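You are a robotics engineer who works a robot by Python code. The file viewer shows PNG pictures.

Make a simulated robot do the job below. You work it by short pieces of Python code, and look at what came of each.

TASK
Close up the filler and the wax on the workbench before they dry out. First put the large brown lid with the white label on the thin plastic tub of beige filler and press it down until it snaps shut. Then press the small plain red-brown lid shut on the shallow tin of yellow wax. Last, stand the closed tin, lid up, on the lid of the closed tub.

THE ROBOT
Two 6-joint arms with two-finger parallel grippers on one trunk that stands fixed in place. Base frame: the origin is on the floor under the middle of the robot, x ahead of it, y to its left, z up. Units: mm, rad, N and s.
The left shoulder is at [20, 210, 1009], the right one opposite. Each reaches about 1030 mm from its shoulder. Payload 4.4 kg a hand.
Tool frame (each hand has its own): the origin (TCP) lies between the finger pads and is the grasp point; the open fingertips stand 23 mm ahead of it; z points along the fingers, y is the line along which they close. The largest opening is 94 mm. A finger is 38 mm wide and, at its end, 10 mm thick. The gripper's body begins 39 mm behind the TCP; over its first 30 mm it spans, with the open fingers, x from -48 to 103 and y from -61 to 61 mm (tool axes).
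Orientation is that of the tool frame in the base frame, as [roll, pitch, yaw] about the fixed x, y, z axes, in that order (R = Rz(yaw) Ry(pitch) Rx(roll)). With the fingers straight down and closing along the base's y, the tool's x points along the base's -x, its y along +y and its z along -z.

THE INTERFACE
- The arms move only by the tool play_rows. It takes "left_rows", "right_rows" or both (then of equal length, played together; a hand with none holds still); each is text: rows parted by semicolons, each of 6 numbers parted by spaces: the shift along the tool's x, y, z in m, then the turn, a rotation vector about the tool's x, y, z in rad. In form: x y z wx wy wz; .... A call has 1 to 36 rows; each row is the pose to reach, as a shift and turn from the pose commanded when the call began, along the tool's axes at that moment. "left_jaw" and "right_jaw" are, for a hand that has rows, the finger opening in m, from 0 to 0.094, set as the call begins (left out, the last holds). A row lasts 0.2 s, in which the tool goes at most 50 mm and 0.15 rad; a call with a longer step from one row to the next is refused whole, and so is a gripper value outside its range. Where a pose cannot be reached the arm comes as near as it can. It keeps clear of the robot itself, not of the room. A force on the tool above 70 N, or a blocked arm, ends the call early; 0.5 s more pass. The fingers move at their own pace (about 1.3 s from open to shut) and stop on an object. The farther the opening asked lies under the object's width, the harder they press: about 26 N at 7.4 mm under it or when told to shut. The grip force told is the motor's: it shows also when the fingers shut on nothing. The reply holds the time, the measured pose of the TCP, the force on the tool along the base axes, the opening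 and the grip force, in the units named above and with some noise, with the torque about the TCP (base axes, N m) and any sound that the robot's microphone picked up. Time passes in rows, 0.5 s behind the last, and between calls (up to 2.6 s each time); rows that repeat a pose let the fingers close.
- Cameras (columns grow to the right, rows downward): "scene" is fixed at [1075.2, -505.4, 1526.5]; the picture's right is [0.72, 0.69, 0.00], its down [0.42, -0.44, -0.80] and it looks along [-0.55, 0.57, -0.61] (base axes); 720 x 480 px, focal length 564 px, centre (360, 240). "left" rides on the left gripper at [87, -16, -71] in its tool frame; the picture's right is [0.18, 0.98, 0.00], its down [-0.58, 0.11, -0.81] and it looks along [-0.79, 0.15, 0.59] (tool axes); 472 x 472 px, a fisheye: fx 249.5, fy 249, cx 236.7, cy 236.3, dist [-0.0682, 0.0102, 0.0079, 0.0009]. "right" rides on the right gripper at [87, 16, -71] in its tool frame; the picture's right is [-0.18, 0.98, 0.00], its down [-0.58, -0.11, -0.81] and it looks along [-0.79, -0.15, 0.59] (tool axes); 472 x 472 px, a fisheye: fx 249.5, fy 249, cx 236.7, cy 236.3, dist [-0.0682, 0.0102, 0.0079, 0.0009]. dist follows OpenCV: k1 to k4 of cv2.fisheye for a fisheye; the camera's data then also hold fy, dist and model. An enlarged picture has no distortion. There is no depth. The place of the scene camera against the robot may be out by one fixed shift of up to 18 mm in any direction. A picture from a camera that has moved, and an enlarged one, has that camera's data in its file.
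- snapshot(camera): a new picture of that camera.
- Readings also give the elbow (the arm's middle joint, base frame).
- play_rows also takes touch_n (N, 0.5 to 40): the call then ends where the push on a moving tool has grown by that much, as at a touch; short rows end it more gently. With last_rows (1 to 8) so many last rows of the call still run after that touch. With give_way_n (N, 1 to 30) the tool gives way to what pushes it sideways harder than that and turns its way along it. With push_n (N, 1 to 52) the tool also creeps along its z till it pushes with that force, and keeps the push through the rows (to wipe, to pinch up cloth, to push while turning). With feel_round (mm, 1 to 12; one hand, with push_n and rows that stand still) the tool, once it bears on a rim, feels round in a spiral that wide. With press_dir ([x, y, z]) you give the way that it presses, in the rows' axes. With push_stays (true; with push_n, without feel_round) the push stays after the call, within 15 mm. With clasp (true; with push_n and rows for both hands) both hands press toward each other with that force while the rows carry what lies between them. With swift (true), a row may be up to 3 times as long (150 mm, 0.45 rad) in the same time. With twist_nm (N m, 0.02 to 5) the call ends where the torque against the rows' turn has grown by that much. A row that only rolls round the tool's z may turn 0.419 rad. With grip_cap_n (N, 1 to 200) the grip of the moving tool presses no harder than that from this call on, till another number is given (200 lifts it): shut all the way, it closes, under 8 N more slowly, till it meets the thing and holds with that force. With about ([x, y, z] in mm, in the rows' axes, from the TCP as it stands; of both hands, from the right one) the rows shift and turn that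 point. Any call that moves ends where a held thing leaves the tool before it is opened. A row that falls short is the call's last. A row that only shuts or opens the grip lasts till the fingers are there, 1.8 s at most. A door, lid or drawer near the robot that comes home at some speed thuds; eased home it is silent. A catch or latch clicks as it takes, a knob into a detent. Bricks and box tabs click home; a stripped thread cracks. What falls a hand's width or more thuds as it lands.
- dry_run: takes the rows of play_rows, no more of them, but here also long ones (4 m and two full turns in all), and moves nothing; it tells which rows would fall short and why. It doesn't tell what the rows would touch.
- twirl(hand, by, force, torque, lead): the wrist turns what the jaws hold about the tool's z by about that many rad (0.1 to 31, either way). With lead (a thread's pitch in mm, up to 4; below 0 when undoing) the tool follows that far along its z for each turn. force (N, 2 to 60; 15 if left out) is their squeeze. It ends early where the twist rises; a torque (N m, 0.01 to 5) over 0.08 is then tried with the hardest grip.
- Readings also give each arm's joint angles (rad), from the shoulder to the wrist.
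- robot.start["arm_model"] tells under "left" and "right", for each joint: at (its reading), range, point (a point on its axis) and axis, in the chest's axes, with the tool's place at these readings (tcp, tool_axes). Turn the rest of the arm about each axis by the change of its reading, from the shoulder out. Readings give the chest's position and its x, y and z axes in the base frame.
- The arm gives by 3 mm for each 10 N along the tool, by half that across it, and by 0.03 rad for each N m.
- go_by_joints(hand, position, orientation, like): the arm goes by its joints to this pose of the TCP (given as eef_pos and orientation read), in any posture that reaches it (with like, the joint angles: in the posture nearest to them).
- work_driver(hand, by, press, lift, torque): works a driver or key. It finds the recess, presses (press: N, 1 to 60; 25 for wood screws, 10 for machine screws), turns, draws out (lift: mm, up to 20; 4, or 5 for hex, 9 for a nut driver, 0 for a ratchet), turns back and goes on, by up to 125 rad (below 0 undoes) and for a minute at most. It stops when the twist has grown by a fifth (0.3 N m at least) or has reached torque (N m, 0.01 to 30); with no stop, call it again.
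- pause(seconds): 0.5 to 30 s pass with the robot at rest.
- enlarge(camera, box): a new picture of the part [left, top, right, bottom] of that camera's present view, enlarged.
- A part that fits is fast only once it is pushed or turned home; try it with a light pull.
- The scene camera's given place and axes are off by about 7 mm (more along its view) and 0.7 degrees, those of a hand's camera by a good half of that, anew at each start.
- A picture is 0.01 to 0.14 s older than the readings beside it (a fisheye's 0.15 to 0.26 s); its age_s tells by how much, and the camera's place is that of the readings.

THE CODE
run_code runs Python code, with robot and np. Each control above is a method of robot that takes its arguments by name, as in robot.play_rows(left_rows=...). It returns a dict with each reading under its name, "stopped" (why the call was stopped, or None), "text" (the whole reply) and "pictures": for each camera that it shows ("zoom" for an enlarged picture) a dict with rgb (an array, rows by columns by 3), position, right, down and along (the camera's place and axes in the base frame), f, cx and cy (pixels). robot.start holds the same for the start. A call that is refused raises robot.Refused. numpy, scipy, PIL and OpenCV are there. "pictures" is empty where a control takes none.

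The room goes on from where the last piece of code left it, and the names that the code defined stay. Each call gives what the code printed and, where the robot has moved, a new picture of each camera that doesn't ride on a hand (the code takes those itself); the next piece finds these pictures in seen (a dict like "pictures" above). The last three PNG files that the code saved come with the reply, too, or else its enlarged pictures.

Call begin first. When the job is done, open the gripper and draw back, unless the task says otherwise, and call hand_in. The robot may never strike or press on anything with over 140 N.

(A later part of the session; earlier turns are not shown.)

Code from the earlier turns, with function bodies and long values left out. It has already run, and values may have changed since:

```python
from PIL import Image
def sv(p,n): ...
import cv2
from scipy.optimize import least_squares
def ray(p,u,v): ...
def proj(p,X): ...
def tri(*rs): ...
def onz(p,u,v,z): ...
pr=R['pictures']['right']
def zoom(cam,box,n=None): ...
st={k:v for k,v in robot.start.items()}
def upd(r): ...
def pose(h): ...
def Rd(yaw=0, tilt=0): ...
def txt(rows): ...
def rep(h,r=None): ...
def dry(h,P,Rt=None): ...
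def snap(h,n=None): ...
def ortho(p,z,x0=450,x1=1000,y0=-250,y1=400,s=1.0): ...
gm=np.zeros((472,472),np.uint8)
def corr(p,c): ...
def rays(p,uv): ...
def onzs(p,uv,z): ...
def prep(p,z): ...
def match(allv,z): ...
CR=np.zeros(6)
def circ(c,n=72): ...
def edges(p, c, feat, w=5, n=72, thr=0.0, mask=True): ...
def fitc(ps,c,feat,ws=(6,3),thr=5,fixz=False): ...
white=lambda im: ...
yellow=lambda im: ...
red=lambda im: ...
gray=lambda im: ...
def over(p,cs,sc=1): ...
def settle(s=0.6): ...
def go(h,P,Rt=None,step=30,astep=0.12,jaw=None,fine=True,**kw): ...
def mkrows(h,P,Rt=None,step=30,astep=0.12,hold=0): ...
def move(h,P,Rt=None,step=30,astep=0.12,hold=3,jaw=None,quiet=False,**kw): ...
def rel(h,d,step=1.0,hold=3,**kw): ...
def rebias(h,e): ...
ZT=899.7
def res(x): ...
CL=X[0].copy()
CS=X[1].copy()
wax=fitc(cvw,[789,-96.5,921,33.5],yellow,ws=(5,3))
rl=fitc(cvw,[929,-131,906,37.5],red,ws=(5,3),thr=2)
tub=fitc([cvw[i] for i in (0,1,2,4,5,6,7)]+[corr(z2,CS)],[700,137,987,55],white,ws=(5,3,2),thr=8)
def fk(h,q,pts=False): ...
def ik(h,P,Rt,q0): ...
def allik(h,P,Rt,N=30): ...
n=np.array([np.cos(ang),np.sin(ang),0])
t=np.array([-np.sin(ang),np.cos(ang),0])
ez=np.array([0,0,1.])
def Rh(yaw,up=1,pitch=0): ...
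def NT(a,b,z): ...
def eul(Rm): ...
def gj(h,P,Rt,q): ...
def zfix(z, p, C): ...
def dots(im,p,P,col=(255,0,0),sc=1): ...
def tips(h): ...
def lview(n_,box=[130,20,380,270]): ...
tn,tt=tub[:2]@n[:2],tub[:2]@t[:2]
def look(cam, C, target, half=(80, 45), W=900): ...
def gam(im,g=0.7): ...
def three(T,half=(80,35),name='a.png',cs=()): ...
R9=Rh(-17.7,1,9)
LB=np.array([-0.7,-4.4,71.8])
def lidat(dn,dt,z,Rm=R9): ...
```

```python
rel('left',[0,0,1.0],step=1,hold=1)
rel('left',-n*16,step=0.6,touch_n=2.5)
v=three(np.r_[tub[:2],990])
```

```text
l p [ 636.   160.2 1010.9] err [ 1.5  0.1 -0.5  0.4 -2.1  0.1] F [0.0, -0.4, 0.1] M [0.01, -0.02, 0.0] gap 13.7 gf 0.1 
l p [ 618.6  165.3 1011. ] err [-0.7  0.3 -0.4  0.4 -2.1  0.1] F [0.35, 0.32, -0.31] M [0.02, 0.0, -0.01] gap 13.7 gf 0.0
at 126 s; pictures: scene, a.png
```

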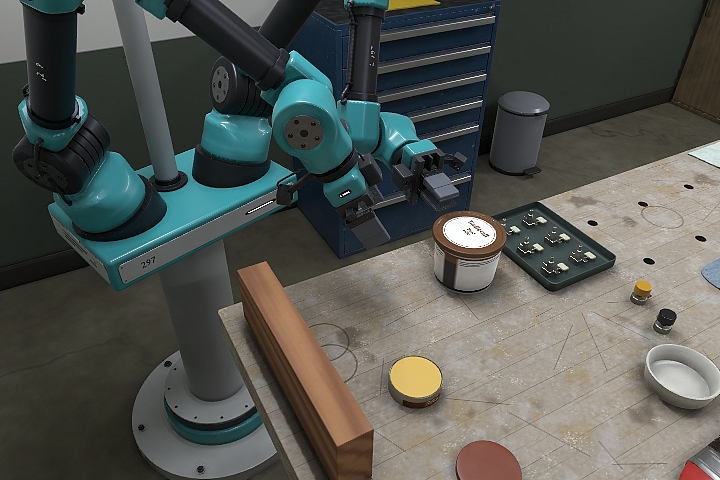

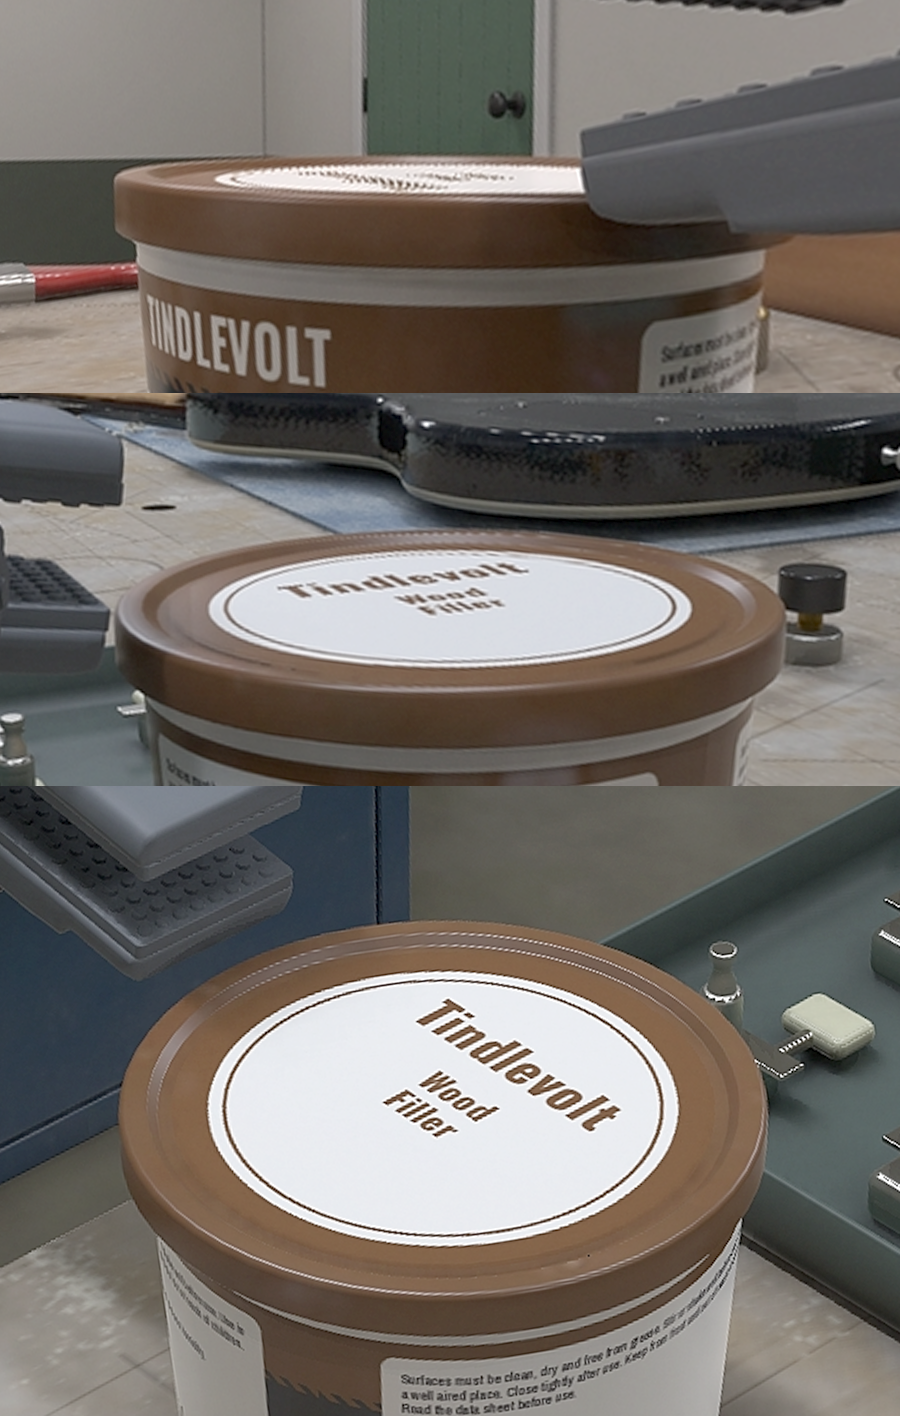

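```python
rel('left',-n*30,step=6,hold=0)
move('left',NT(470,330,1003),Rh(-17.7,1,0),step=8)
rel('right',[0,0,70],step=15,hold=0)
TC=np.r_[tub[:2],0]+t*(-0.5)
dry('right',TC+ez*1080,Rd(30))
move('right',TC+ez*1085,Rd(30),step=15,jaw=88)
move('right',TC+ez*1030,step=8,touch_n=4)
def two(T,half=(80,35),name='a.png',cs=(),cam='left'):
    v=[look(cam,CL if cam=='left' else CR,T,half),look('scene',CS,T,(half[0],half[1]*1.8))]
    Image.fromarray(np.vstack([gam(over(x,cs)) for x in v])).save(name); return v
v0=two(np.r_[tub[:2],988]); snap('right','b.png');
```

```text
l p [ 590.2  173.8 1010.8] err [-0.5 -0.3 -0.6  2.  -3.6  3.1] F [-0.2, -0.5, 0.2] M [-0.02, 0.01, -0.01] gap 13.7 gf 0.1 
l p [ 548.3  172.7 1003.7] err [ 0.2  1.2  0.7 -2.8  4.3  2.1] F [0.01, -0.19, 0.02] M [0.04, 0.0, 0.01] gap 13.7 gf 0.1 
r p [ 594.2   14.2 1107.1] err [-0.5 -0.7  2.1 -1.4 -0.6 -3.2] F [0.0, 0.0, -0.3] M [0.0, -0.01, 0.0] gap 94.0 gf 0.0 
every row is in reach
r p [ 701.4  138.1 1086.7] err [ 0.8  0.8  1.7  1.4  0.8 -3. ] F [0.13, 0.42, 0.22] M [0.0, 0.02, -0.04] gap 88.1 gf 0.1 
r p [ 700.2  137.7 1030.5] err [-0.4  0.4  0.5  2.4 -0.9 -3. ] F [0.3, -0.07, 0.29] M [-0.02, 0.03, 0.03] gap 88.1 gf 0.1
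at 137 s; pictures: scene, a.png, b.png
```

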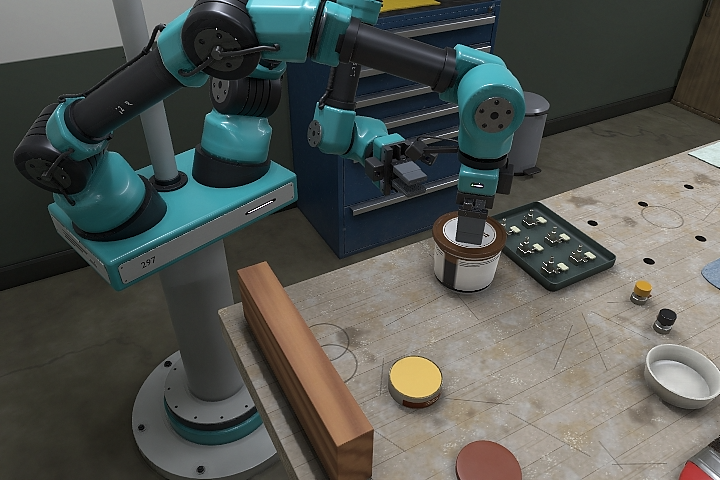

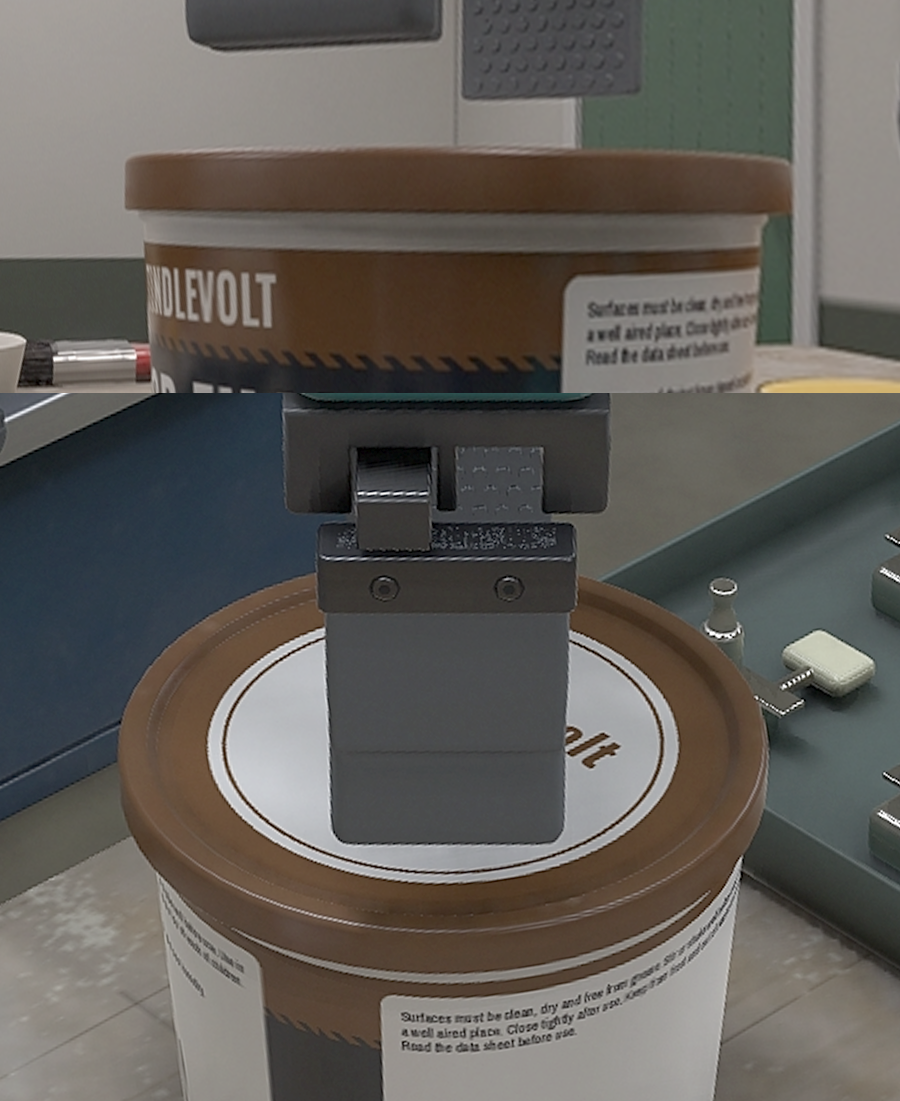

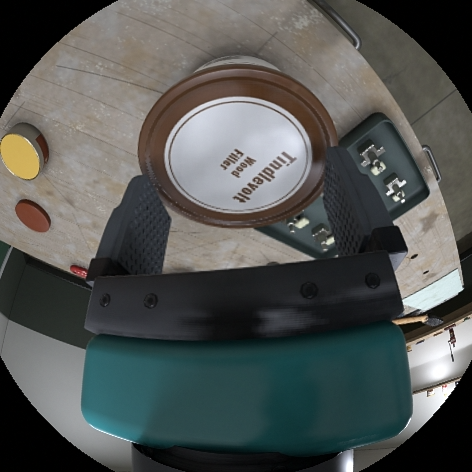

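```python
r=rel('right',[0,0,-22],step=0.8,hold=0,touch_n=3)
for i in range(8):
    r=rel('right',[0,0,-1.5],step=0.75,hold=3)
    if 'click' in r['text'].lower() or 'snap' in r['text'].lower(): print(r['text']); break
v1=two(np.r_[tub[:2],988])
```

```text
r p [ 700.8  136.4 1015.9] err [ 0.2 -0.9  0.   0.4  0.2 -3. ] F [-0.4, 0.2, 0.6] M [-0.05, -0.01, 0.03] gap 88.1 gf 0.1 STOP stopped in row 23 (right hand): the force on the tool changed by as mu
r p [ 700.8  136.4 1015.8] err [ 0.2 -0.9  1.4  1.4 -1.5 -3. ] F [-0.52, 0.2, 4.63] M [-0.09, 0.01, 0.01] gap 88.1 gf 0.0 
r p [ 701.1  136.6 1015.8] err [ 0.5 -0.7  2.9  1.4 -1.5 -3. ] F [-0.48, -0.77, 6.23] M [-0.06, 0.05, 0.0] gap 88.1 gf 0.0 
r p [ 701.1  136.6 1015.7] err [ 0.5 -0.7  4.3  1.4 -1.5 -3. ] F [-0.46, 0.09, 10.15] M [-0.06, 0.02, 0.02] gap 88.1 gf 0.2 
r p [ 701.2  136.6 1015.7] err [ 0.6 -0.7  5.8  2.9 -1.8 -3. ] F [-0.63, -0.27, 12.11] M [-0.08, 0.04, -0.01] gap 88.1 gf 0.1 
r p [ 701.2  136.6 1015.7] err [ 0.6 -0.7  7.3  2.9 -1.8 -3. ] F [-0.53, 0.01, 14.32] M [-0.07, 0.04, -0.04] gap 88.1 gf 0.1 
r p [ 701.2  136.7 1015.7] err [ 0.6 -0.6  8.8  2.9 -1.8 -3. ] F [-1.26, 0.36, 18.18] M [-0.06, 0.08, 0.0] gap 88.1 gf 0.0 
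  >> heard: snap
clock: 148.2
left_eef_pos: [548.1, 172.6, 1003.8]
left_orientation: [1.574, 0.004, 1.264]
left_contact_force: [-0.4, 0.6, -0.1]
left_mean force: [-0.32, 0.42, -0.18]
left_moment: [0.0, 0.01, 0.01]
left_finger_gap: 13.7
left_finger_force: 0.1
left_joint angles: [-0.15, 0.576, 0.0, 2.531, -0.14, -1.428, -1.897]
left_elbow: [306.3, 299.3, 1371.2]
right_eef_pos: [701.2, 136.7, 1015.7]
right_orientation: [3.14, 0.003, -2.621]
right_contact_force: [-0.5, 0.8, 18.1]
right_mean force: [-1.26, 0.36, 18.18]
right_moment: [-0.06, 0.08, 0.0]
right_finger_gap: 88.1
right_finger_force: 0.0
right_joint angles: [-0.604, 1.072, 0.0, 1.03, -0.302, 1.255, 0.208]
right_elbow: [373.6, -43.9, 1267.6]
right joints allow a turn about the tool's z of: [2.793, -3.142]
chest position: [-1.2, -0.4, 1008.7]
chest axes: [[1.0, 0.0, 0.0003], [0.0, 1.0, 0.0], [-0.0003, 0.0, 1.0]]
heard: snap
at 148 s; pictures: scene, a.png
```

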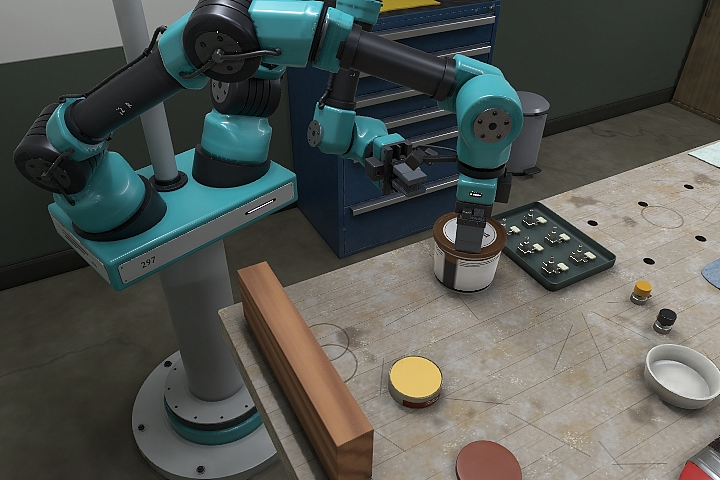

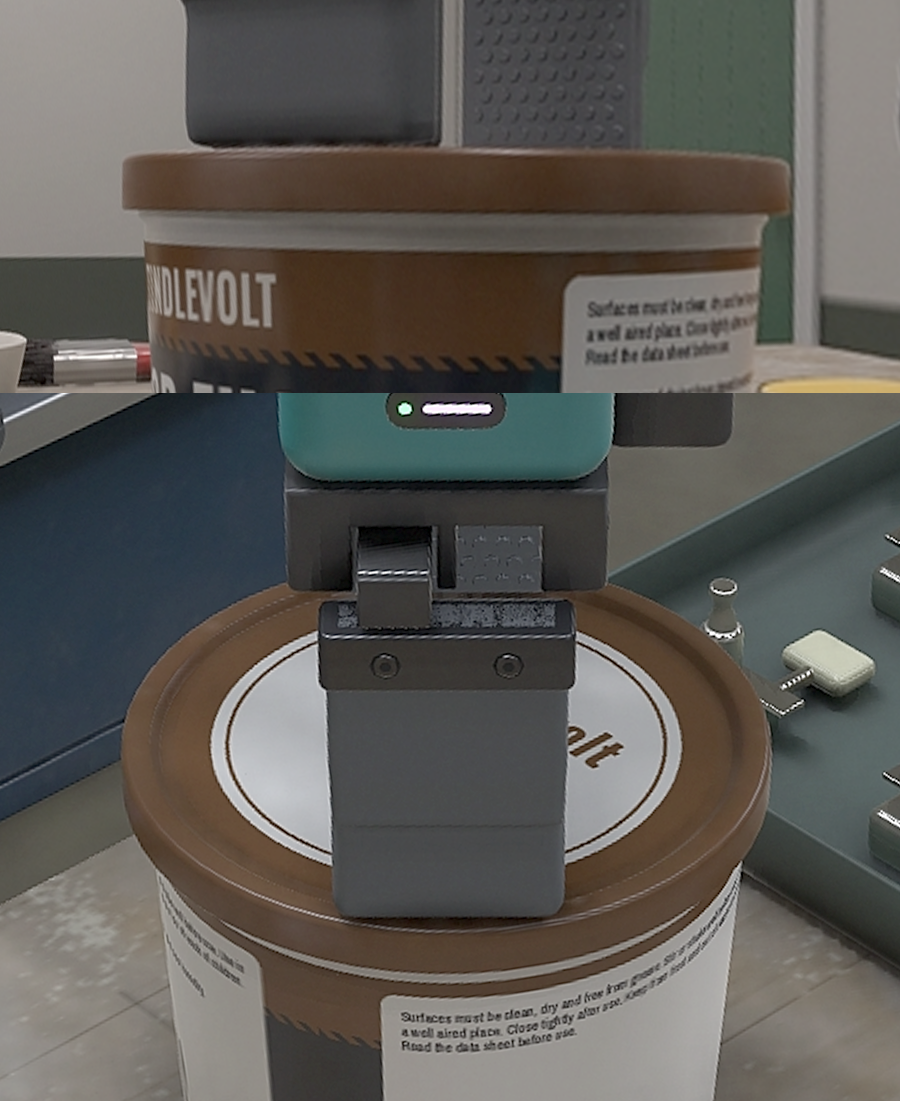

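```python
rel('right',[0,0,-3],step=0.75,hold=3)
rel('right',[0,0,30],step=5)
move('right',TC+ez*1035,Rd(110),step=10)
r=rel('right',[0,0,-26],step=0.8,hold=0,touch_n=3)
for i in range(4): r=rel('right',[0,0,-2.7],step=0.7,hold=3)
rel('right',[0,0,40],step=5)
move('right',TC+ez*1090,Rd(20),step=10)
v2=two(np.r_[tub[:2],988])
```

```text
r p [ 701.2  136.7 1015.6] err [ 0.6 -0.6 11.7  2.9 -1.8 -3. ] F [-1.1, -0.22, 24.26] M [-0.1, 0.14, 0.02] gap 88.1 gf 0.0 
r p [ 701.7  137.6 1031.8] err [ 1.1  0.3 -2.1  3.6  0.9 -3. ] F [-0.55, 0.07, -0.29] M [0.01, -0.01, 0.01] gap 88.1 gf 0.1 
r p [ 702.1  136.7 1034.9] err [ 1.5 -0.6 -0.1 -0.3  3.7 -0.3] F [-0.01, 0.23, 0.28] M [0.0, 0.04, 0.0] gap 88.1 gf 0.1 
r p [ 701.   137.3 1016.7] err [ 0.4 -0.   0.   1.1 -0.2 -1.3] F [0.0, 0.3, 0.5] M [-0.03, -0.01, -0.01] gap 88.1 gf 0.2 STOP stopped in row 27 (right hand): the force on the tool changed by as mu
r p [ 701.1  137.2 1016.6] err [ 0.5 -0.1  2.6  1.1 -0.2 -1.3] F [-2.22, 1.27, 6.45] M [0.01, -0.01, -0.04] gap 88.1 gf 0.0 
r p [ 701.1  137.2 1016.5] err [ 0.5 -0.1  5.2  1.1 -0.2 -1.3] F [-1.02, -0.14, 12.16] M [-0.06, 0.06, 0.02] gap 88.1 gf 0.1 
r p [ 701.1  137.3 1016.5] err [ 0.5 -0.   7.9  1.8 -2.1 -1.3] F [-0.96, -0.65, 15.89] M [-0.05, 0.09, 0.0] gap 88.1 gf 0.2 
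r p [ 701.2  137.3 1016.4] err [ 0.6 -0.  10.5  1.8 -2.1 -1.3] F [-1.33, 0.25, 22.22] M [-0.1, 0.18, -0.01] gap 88.1 gf 0.1 
r p [ 701.1  136.9 1045. ] err [ 0.5 -0.4 -0.9  0.4  1.8 -1.3] F [0.36, -0.06, 0.15] M [0.02, -0.03, 0.02] gap 88.1 gf 0.1 
r p [ 700.3  138.  1089.6] err [-0.3  0.7 -0.4 -1.8 -2.8 -3.5] F [-0.03, 0.09, 0.0] M [-0.03, -0.01, 0.0] gap 88.1 gf 0.0
at 172 s; pictures: scene, a.png
```

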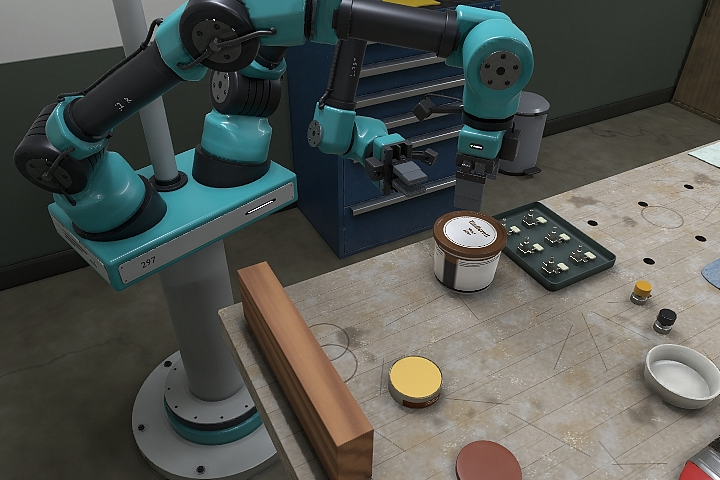

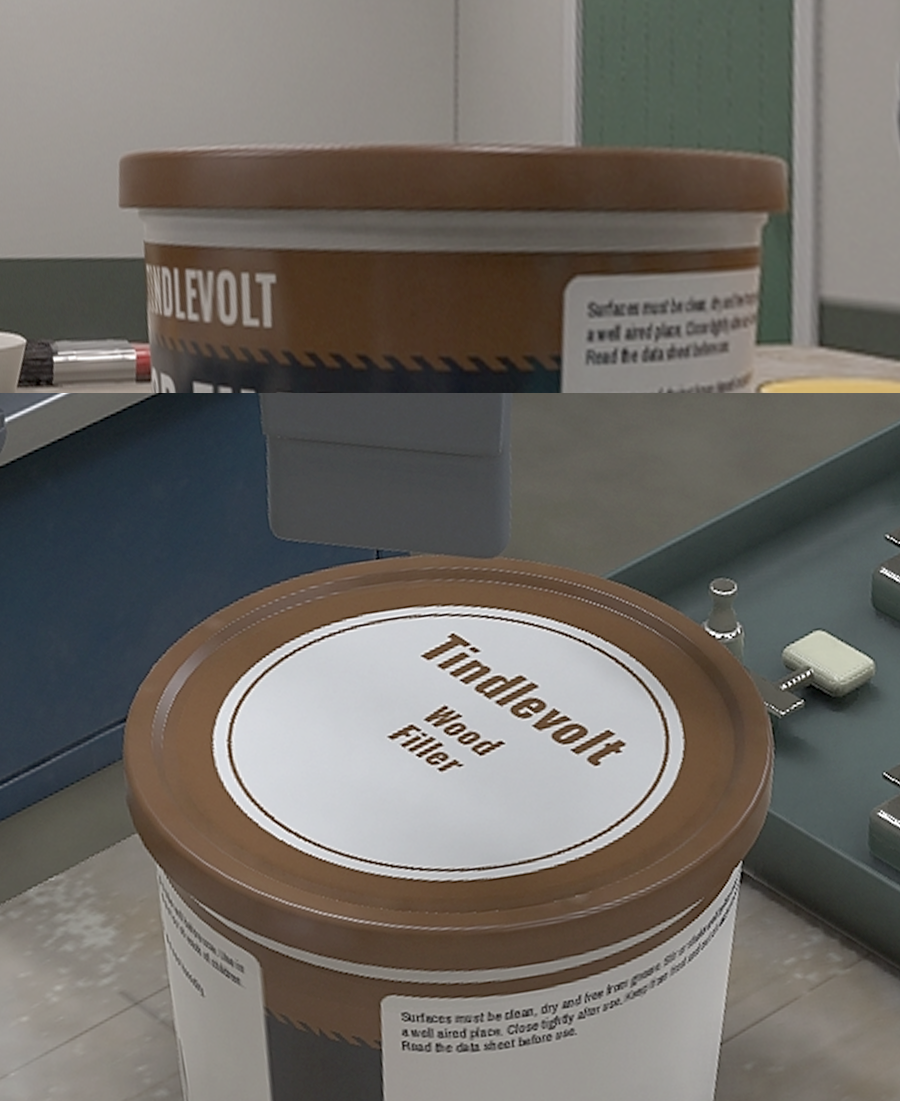

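```python
q0=np.array(st['right_joint angles'])
for tl in (18,22,25,28,32):
    Rm=Rd(180,-tl); P=np.array([929,-133,901.])-Rm@np.array([-19,0,23])+[-3,0,0]
    q,e=ik('right',P,Rm,[-0.3,1.3,0,0.5,-0.4,0.8,-2.7]); print(tl,P.round(),q.round(2),round(e,1))
vr=[pr]; ims=[]
for P,Rm in [([700,-10,1090],Rd(0,-15)),([740,-20,1070],Rd(-45,-10)),([740,-40,1080],Rd(60,-15)),([750,-30,1070],Rd(125,-10)),([800,-70,1050],Rd(178,-10)),([860,-110,1020],Rd(180,-28))]:
    move('right',P,Rm,hold=4,step=20,astep=0.1)
    p=snap('right'); vr.append(p); ims.append(p['rgb'])
print(st['right_joint angles'])
Image.fromarray(np.vstack([np.hstack(ims[:3]),np.hstack(ims[3:])])).save('a.png')
```

```text
18 [ 937. -133.  929.] [-0.19  1.42  0.    0.28 -0.42  1.18 -2.9 ] 19.4
22 [ 935. -133.  929.] [-0.19  1.42  0.    0.28 -0.44  1.13 -2.89] 7.3
25 [ 933. -133.  930.] [-0.19  1.36  0.    0.42 -0.47  1.01 -2.84] 0.0
28 [ 932. -133.  930.] [-0.19  1.27  0.    0.64 -0.54  0.85 -2.75] 0.0
32 [ 930. -133.  931.] [-0.19  1.21  0.    0.82 -0.64  0.69 -2.64] 0.0
r p [ 700.9  -10.8 1087.8] err [ 0.9 -0.8 -2.2  4.4 -0.8 -1.8] F [0.25, -0.06, 0.17] M [0.03, -0.01, -0.02] gap 88.1 gf 0.1 
r p [ 739.1  -20.9 1070. ] err [-0.9 -0.9  0.   4.2 -5.  -3.3] F [0.27, -0.02, -0.17] M [-0.01, -0.01, 0.0] gap 88.1 gf 0.1 
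r p [ 740.1  -40.5 1079.3] err [ 0.1 -0.5 -0.7 -0.5 -0.4 -0.5] F [-0.06, -0.1, -0.01] M [0.0, -0.03, -0.02] gap 88.1 gf 0.1 
r p [ 749.6  -30.3 1068.4] err [-0.4 -0.3 -1.6  1.6  0.4 -3. ] F [-0.36, -0.1, 0.14] M [0.04, -0.02, 0.01] gap 88.1 gf 0.1 
r p [ 800.4  -69.9 1049.2] err [ 0.4  0.1 -0.8  1.6 -0.5  4.2] F [0.44, 0.07, -0.07] M [0.0, -0.01, 0.02] gap 88.1 gf 0.0 
r p [ 861.2 -110.  1019.8] err [ 1.2  0.  -0.2  1.4  5.7  4.7] F [0.34, 0.17, -0.17] M [0.01, 0.0, 0.0] gap 88.1 gf 0.0 
[-0.269, 0.962, 0.0, 1.126, -0.654, 0.749, -2.543]
at 190 s; pictures: scene, a.png
```

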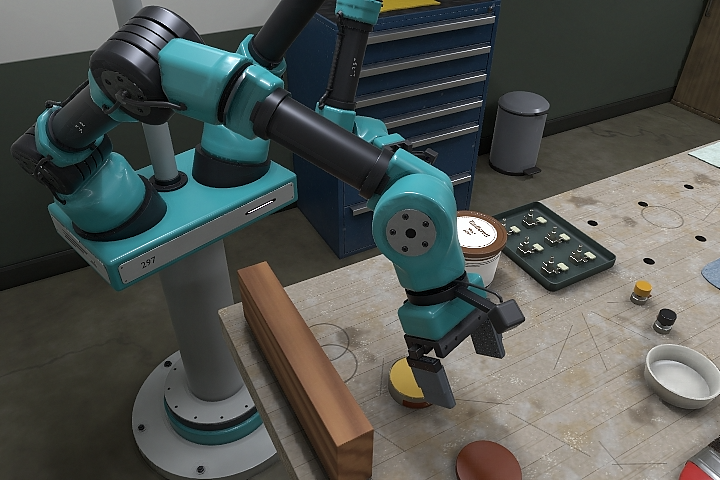

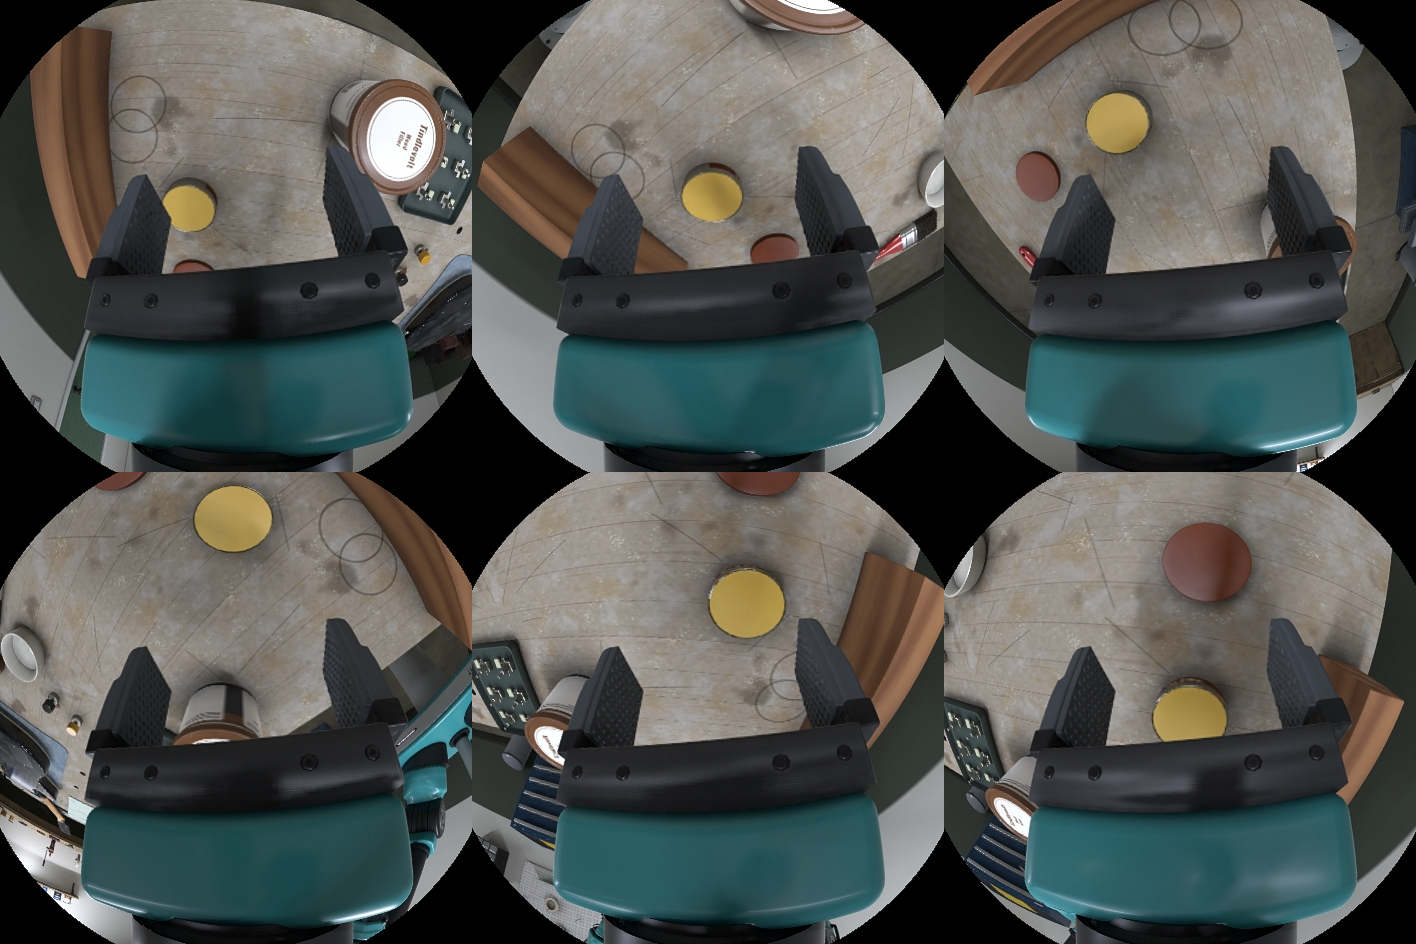

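```python
gmL=gm.copy(); gmR=np.zeros((472,472),np.uint8); cv2.circle(gmR,(236,236),255,1,-1)
cv2.fillPoly(gmR,[np.array([[125,170],[150,168],[177,218],[165,266],[328,250],[317,200],[322,140],[355,140],[415,240],[472,472],[0,472],[70,270],[95,205]])],0)
gm=gmR
allr=vr[1:]; nv=len(allr); CR=np.zeros(6); PV=np.zeros((nv,6))
for it in range(2):
    ms=match([corr(corr(p,CR),PV[i]) for i,p in enumerate(allr)],ZT)
    def res(x):
        cv_=[corr(corr(p,x[:6]),x[6+6*i:12+6*i]) for i,p in enumerate(allr)]
        r=[(onzs(cv_[i],A,ZT)-onzs(cv_[j],B,ZT))[:,:2].ravel()*0.7 for i,j,A,B in ms]
        pv=x[6:].reshape(-1,6)/np.array([.6,.6,.6,.002,.002,.002])
        return np.r_[np.concatenate(r),x[:3]/4,x[3:6]/0.006,pv.ravel()]
    s=least_squares(res,np.r_[CR,PV.ravel()],loss='soft_l1',x_scale=[1,1,1,.003,.003,.003]*(1+nv))
    X=s.x.reshape(-1,6); CR=X[0].copy(); PV=X[1:].copy(); print(len(s.fun)//2,np.median(np.abs(s.fun))/0.7)
print(X*[1,1,1,1000,1000,1000])
cr=[corr(corr(p,CR),PV[i]) for i,p in enumerate(allr)]
waxR=fitc(cr,wax,yellow,ws=(5,3)); rlR=fitc(cr,rl,red,ws=(5,3),thr=2)
im=over(cr[-1],[waxR,rlR],2); dots(im,cr[-1],tips('right'),sc=2); Image.fromarray(im).save('a.png')
a=look('scene',CS,np.r_[wax[:2],915],(50,45),700); b=look('scene',CS,np.r_[rl[:2],905],(50,45),700)
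Image.fromarray(np.hstack([gam(a['rgb']),gam(b['rgb'])])).save('b.png')
```

```text
1164 0.12178948792747236
1184 0.09743679545346849
[[-2.024  2.363  2.066 -0.271  6.008 -1.252]
 [ 0.307  0.115  0.162 -0.147  1.587  0.928]
 [-1.398  0.831 -1.279 -1.211 -2.269 -1.   ]
 [ 0.217 -1.124  1.985 -0.017  0.552 -0.27 ]
 [-0.183  0.23   0.087 -0.191  0.495  0.903]
 [-0.19  -0.814 -0.799  2.061 -0.398 -0.11 ]
 [ 0.51   0.267  0.271 -0.083  0.105 -0.545]]
[790.093 -97.099 921.315  34.275] n [52, 72, 72, 72, 72, 43] med 0.1
[ 931.893 -132.39   906.486   38.137] n [8, 28, 56, 12, 27, 72] med 0.2
at 190 s; pictures: a.png, b.png
```

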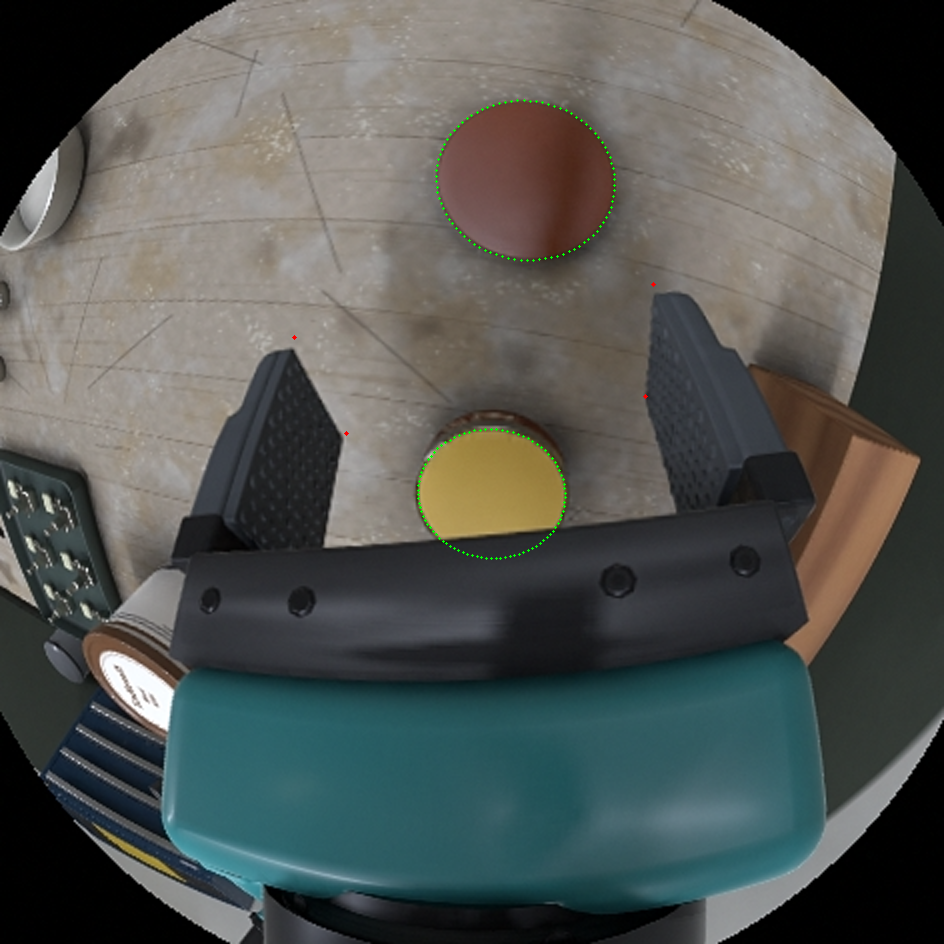

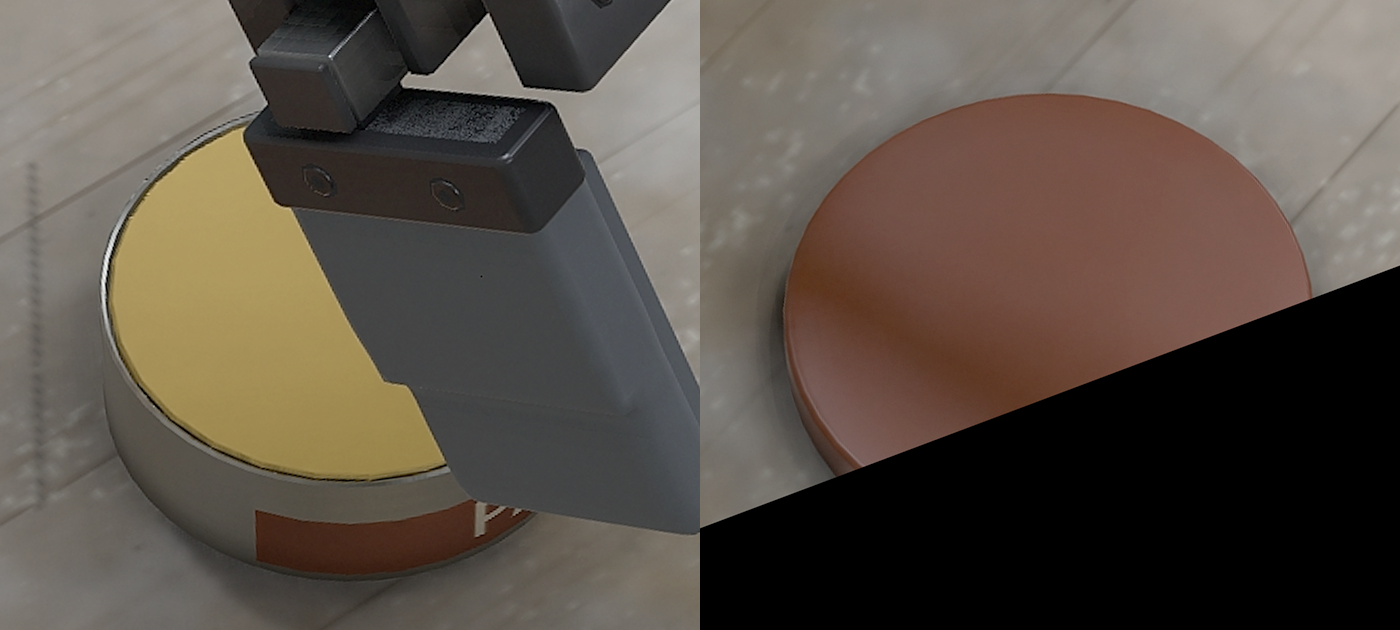

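```python
RG=Rd(180,-28); COR=np.array([-18,0,23.])
def corner(x,y,z,Rm=RG): return np.array([x,y,z])-Rm@COR
dry('right',corner(rlR[0]-2,rlR[1],898),RG)
move('right',corner(rlR[0]-2,rlR[1],925),RG,step=10,jaw=94)
p=snap('right'); pc=corr(p,CR); c=fitc([pc],rlR,red,ws=(4,2),thr=2,fixz=True)
im=over(pc,[c],2); dots(im,pc,tips('right'),sc=2); Image.fromarray(im).save('a.png')
print(st['right_joint angles'])
```

```text
every row is in reach
r p [ 934.1 -131.6  952.4] err [-0.9  0.8 -1.4  1.4  5.7  4.7] F [0.18, 0.02, -0.03] M [-0.02, 0.0, 0.0] gap 94.1 gf 0.1 
[ 933.23  -134.323  906.486   38.035] n [72] med 0.09
[-0.202, 1.279, 0.0, 0.564, -0.51, 0.923, -2.796]
at 193 s; pictures: scene, a.png
```

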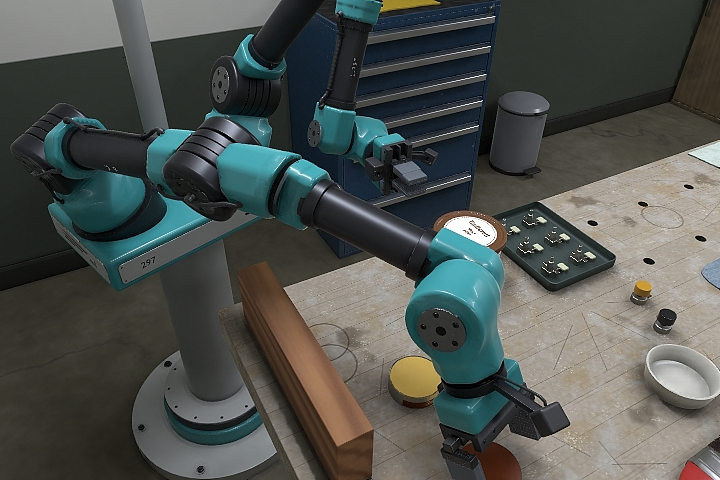

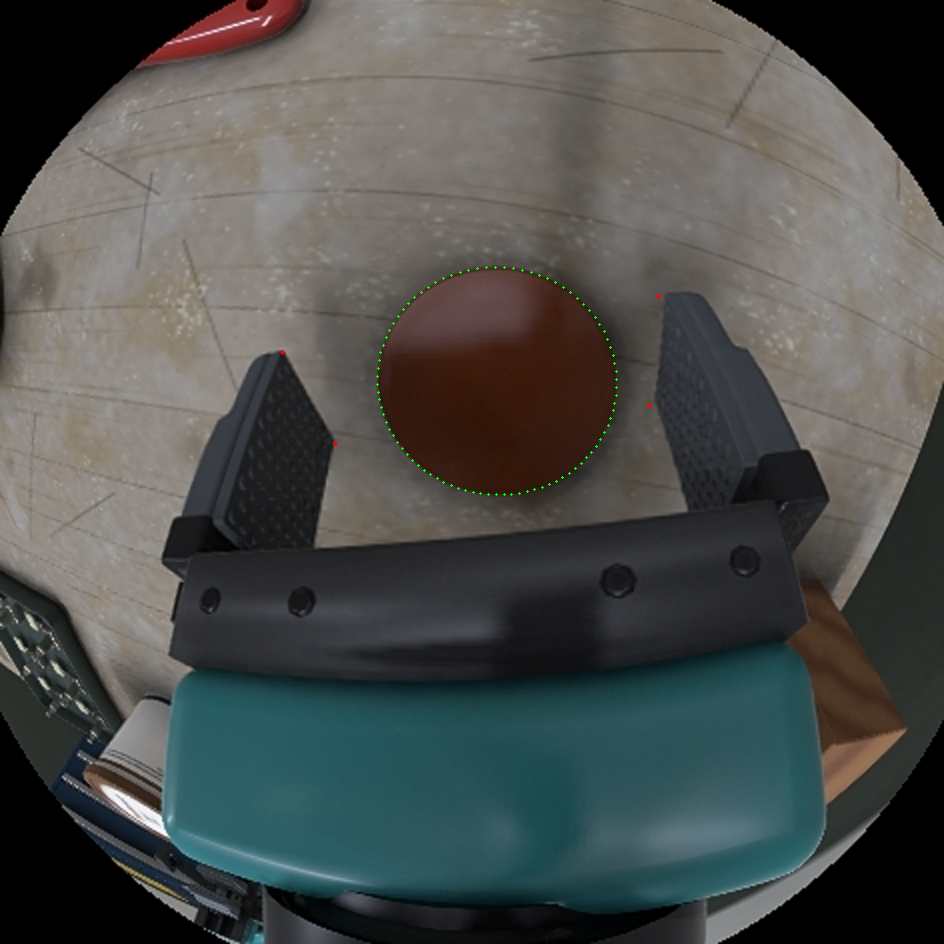

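```python
move('right',corner(930.8,-133.6,912),RG,step=3,touch_n=3)
r=rel('right',[0,0,-18],step=0.7,hold=0,touch_n=2.5)
P,Rm=pose('right'); print('corner',P+Rm@COR,st['right_elbow'])
rel('right',[0,0,1.0],step=0.5)
p=snap('right'); pc=corr(p,CR); c=fitc([pc],c,red,ws=(4,2),thr=2,fixz=True)
im=over(pc,[c],2); dots(im,pc,tips('right'),sc=2); Image.fromarray(im).save('a.png')
```

```text
r p [ 936.2 -134.7  939.8] err [ 0.3 -1.1 -1.   1.4  5.7  4.7] F [0.37, -0.29, -0.09] M [-0.02, 0.0, -0.03] gap 94.1 gf 0.0 
r p [ 935.7 -134.2  929.3] err [-0.2 -0.6  0.   1.4  5.7  4.7] F [-0.1, -0.1, 0.6] M [0.04, 0.0, 0.02] gap 94.1 gf 0.1 STOP stopped in row 18 (right hand): the force on the tool changed by as mu
corner [ 930.441 -134.184  900.571] [472.8, -157.6, 1119.8]
r p [ 935.8 -133.6  929.7] err [-0.1  0.  -0.6  1.4  5.7  4.7] F [-0.42, -0.39, 0.2] M [0.0, 0.0, -0.01] gap 94.1 gf 0.0 
[ 931.9   -132.954  906.486   38.408] n [53] med 0.09
at 200 s; pictures: scene, a.png
```

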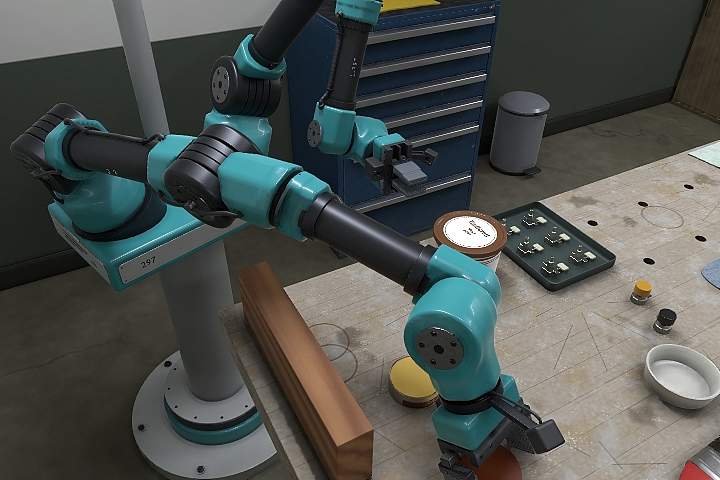

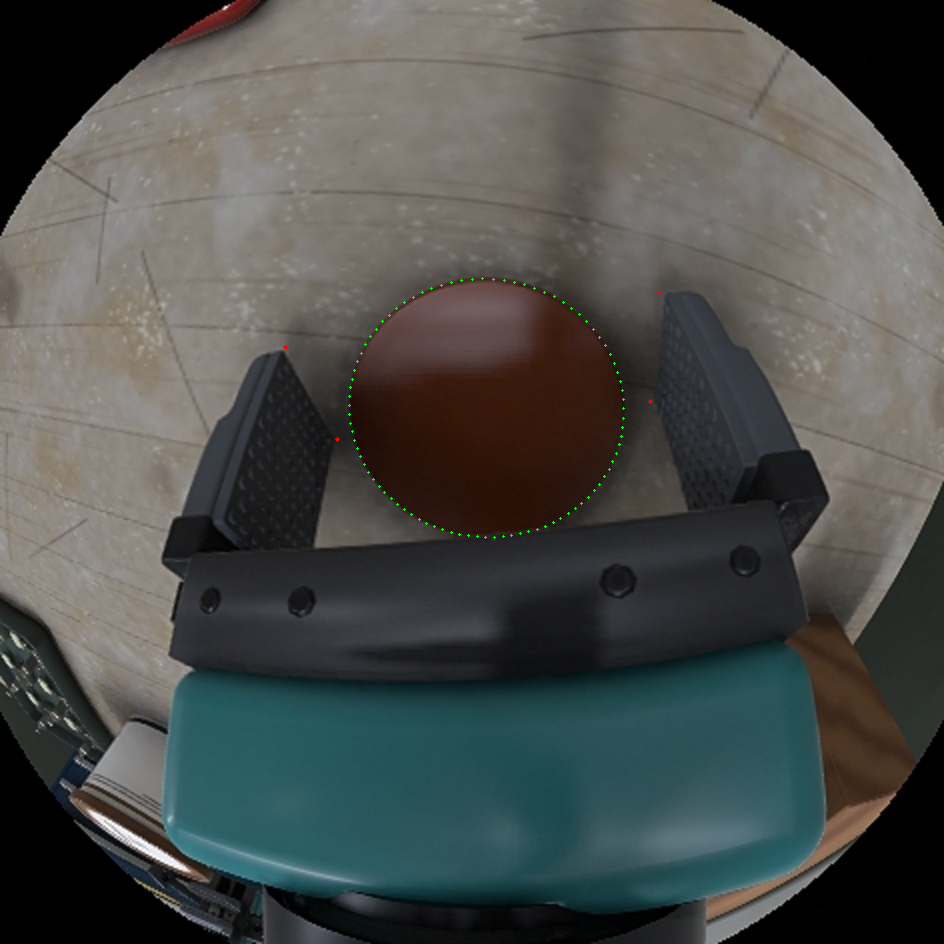

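```python
rel('right',[0,0,0],jaw=0,hold=9,grip_cap_n=10)
p=snap('right'); pc=corr(p,CR); c0=fitc([pc],c,red,ws=(4,2),thr=2,fixz=True); P0,R0=pose('right')
rel('right',[0,0,15],step=2)
p2=snap('right'); pc2=corr(p2,CR); P1,R1_=pose('right'); c1=fitc([pc2],c0+np.r_[P1-P0,0],red,ws=(4,2),thr=2,fixz=True)
print(c0[:3]-P0,c1[:3]-P1)
Image.fromarray(np.hstack([over(pc,[c0],2),over(pc2,[c1],2)])[:650]).save('a.png')
zoom('scene',[420,390,570,480],'b.png');
```

```text
r p [ 935.8 -133.6  929.7] err [-0.1  0.  -0.6  1.4  5.7  4.7] F [0.06, 0.04, 0.0] M [0.02, 0.0, -0.04] gap 77.1 gf 8.1 
[ 931.824 -133.608  906.447   38.46 ] n [53] med 0.08
r p [ 936.4 -133.9  945.1] err [ 0.5 -0.3 -0.2  1.4  5.7  4.7] F [-0.39, -0.12, 0.23] M [0.03, -0.01, -0.03] gap 77.1 gf 7.6 
[ 931.881 -132.429  921.847   38.047] n [54] med 0.07
[ -3.976  -0.008 -23.253] [ -4.519   1.471 -23.253]
at 205 s; pictures: scene, a.png, b.png
```

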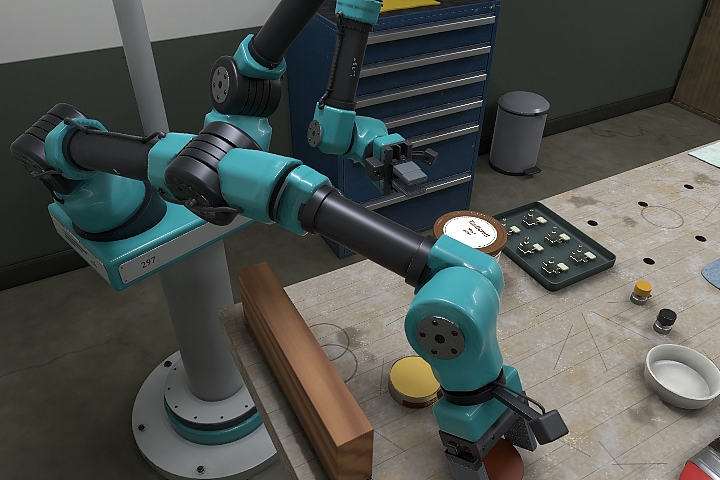

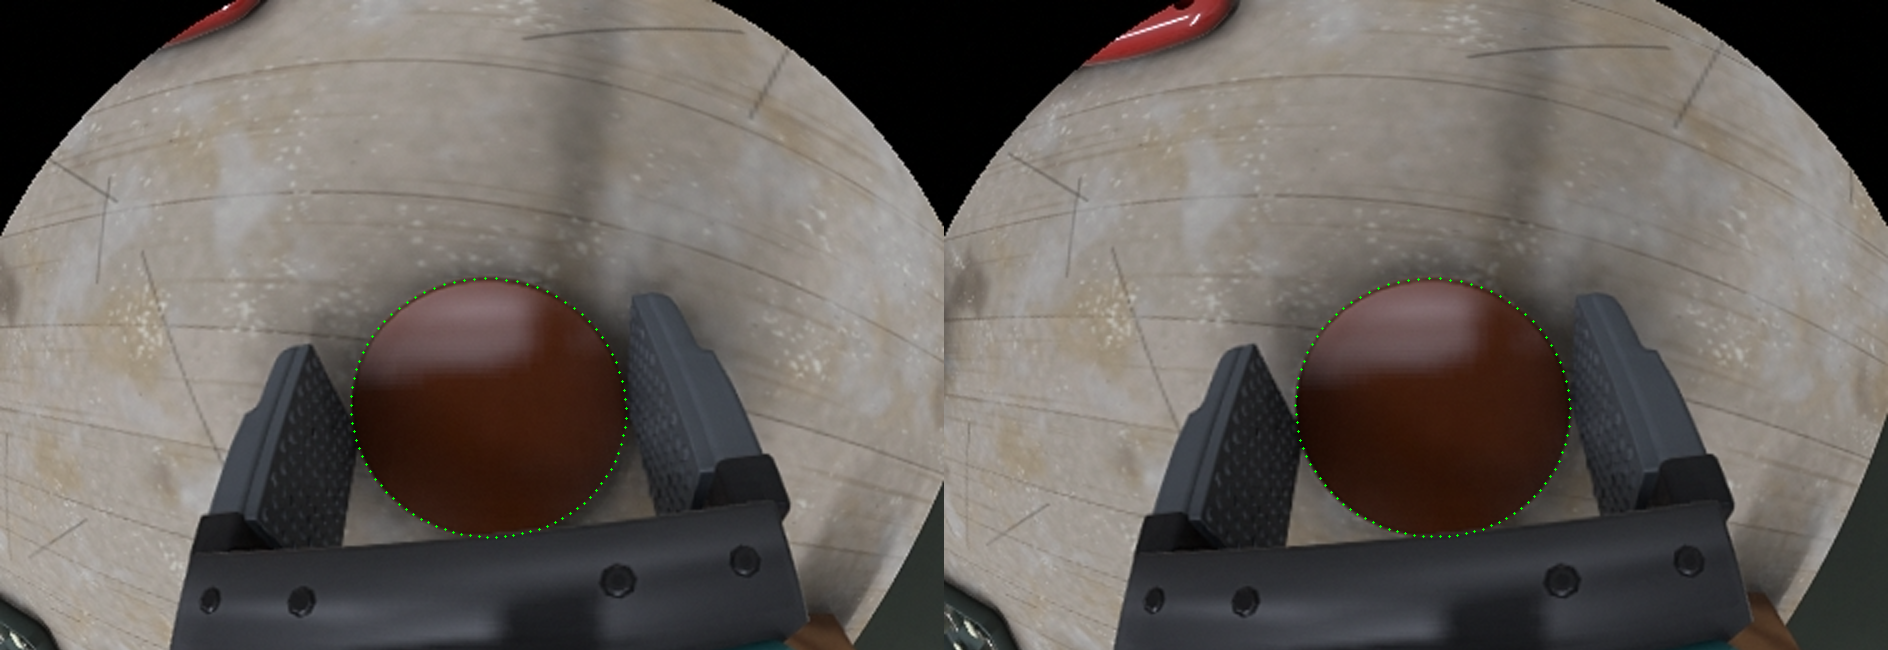

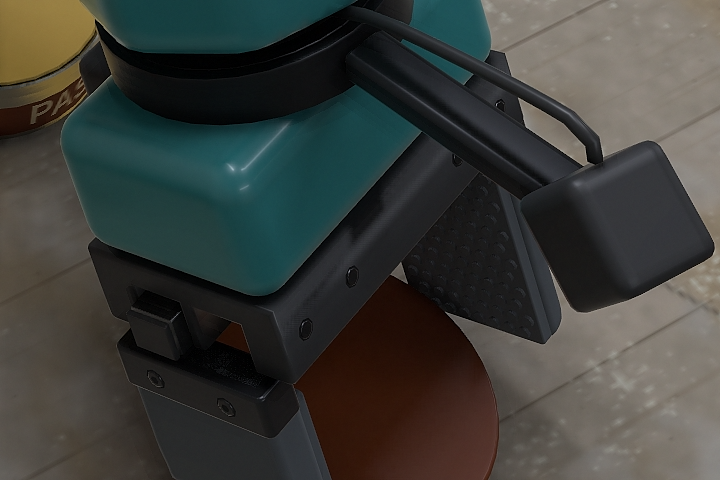

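```python
OFF=np.array([4.2,-0.4,30.0])
def rlat(x,y,zb): return np.array([x,y,zb])+OFF
move('right',rlat(900,-125,965),RG,step=6,hold=0)
move('right',rlat(waxR[0]+75,waxR[1],965),RG,step=6,hold=4)
p=snap('right'); pc=corr(p,CR); Image.fromarray(over(pc,[waxR],2)[:650]).save('b.png')
move('right',rlat(waxR[0],waxR[1],965),RG,step=6,hold=1)
move('right',rlat(waxR[0],waxR[1],940),RG,step=3,touch_n=3)
def two2(T,half=(60,40),name='a.png',cs=()):
    v=[look('right',CR,T,(half[0],half[0]*0.9),800),look('scene',CS,T,(half[0],half[0]*0.9),800)]
    Image.fromarray(np.hstack([gam(over(x,cs)) for x in v])).save(name); return v
v=two2(np.r_[waxR[:2],925],cs=[[waxR[0],waxR[1],921.3,35.5]])
```

```text
r p [ 915.  -129.1  978.1] err [-0.1 -0.9  0.1 -0.5  1.7  3.7] F [-0.7, -0.4, 0.5] M [0.02, 0.01, 0.05] gap 61.8 gf 0.0 STOP stopped in row 9 (right hand): the held thing left the tool; the comma
r p [869.4 -97.4 993.6] err [ 0.1  0.1 -1.4  2.3  3.7  2.2] F [-0.12, 0.16, 0.06] M [0.01, -0.01, -0.01] gap 0.0 gf 0.1 
r p [794.3 -97.6 994.6] err [ 0.  -0.1 -0.4  2.3  1.7  3.2] F [0.0, -0.2, 1.0] M [0.03, 0.01, 0.05] gap 0.0 gf 0.1 
r p [794.9 -97.7 971.5] err [ 0.6 -0.2  1.5  3.2  3.7  2.7] F [0.03, -0.04, -0.04] M [0.01, 0.01, 0.01] gap 0.0 gf 0.0
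at 216 s; pictures: scene, b.png, a.png
```

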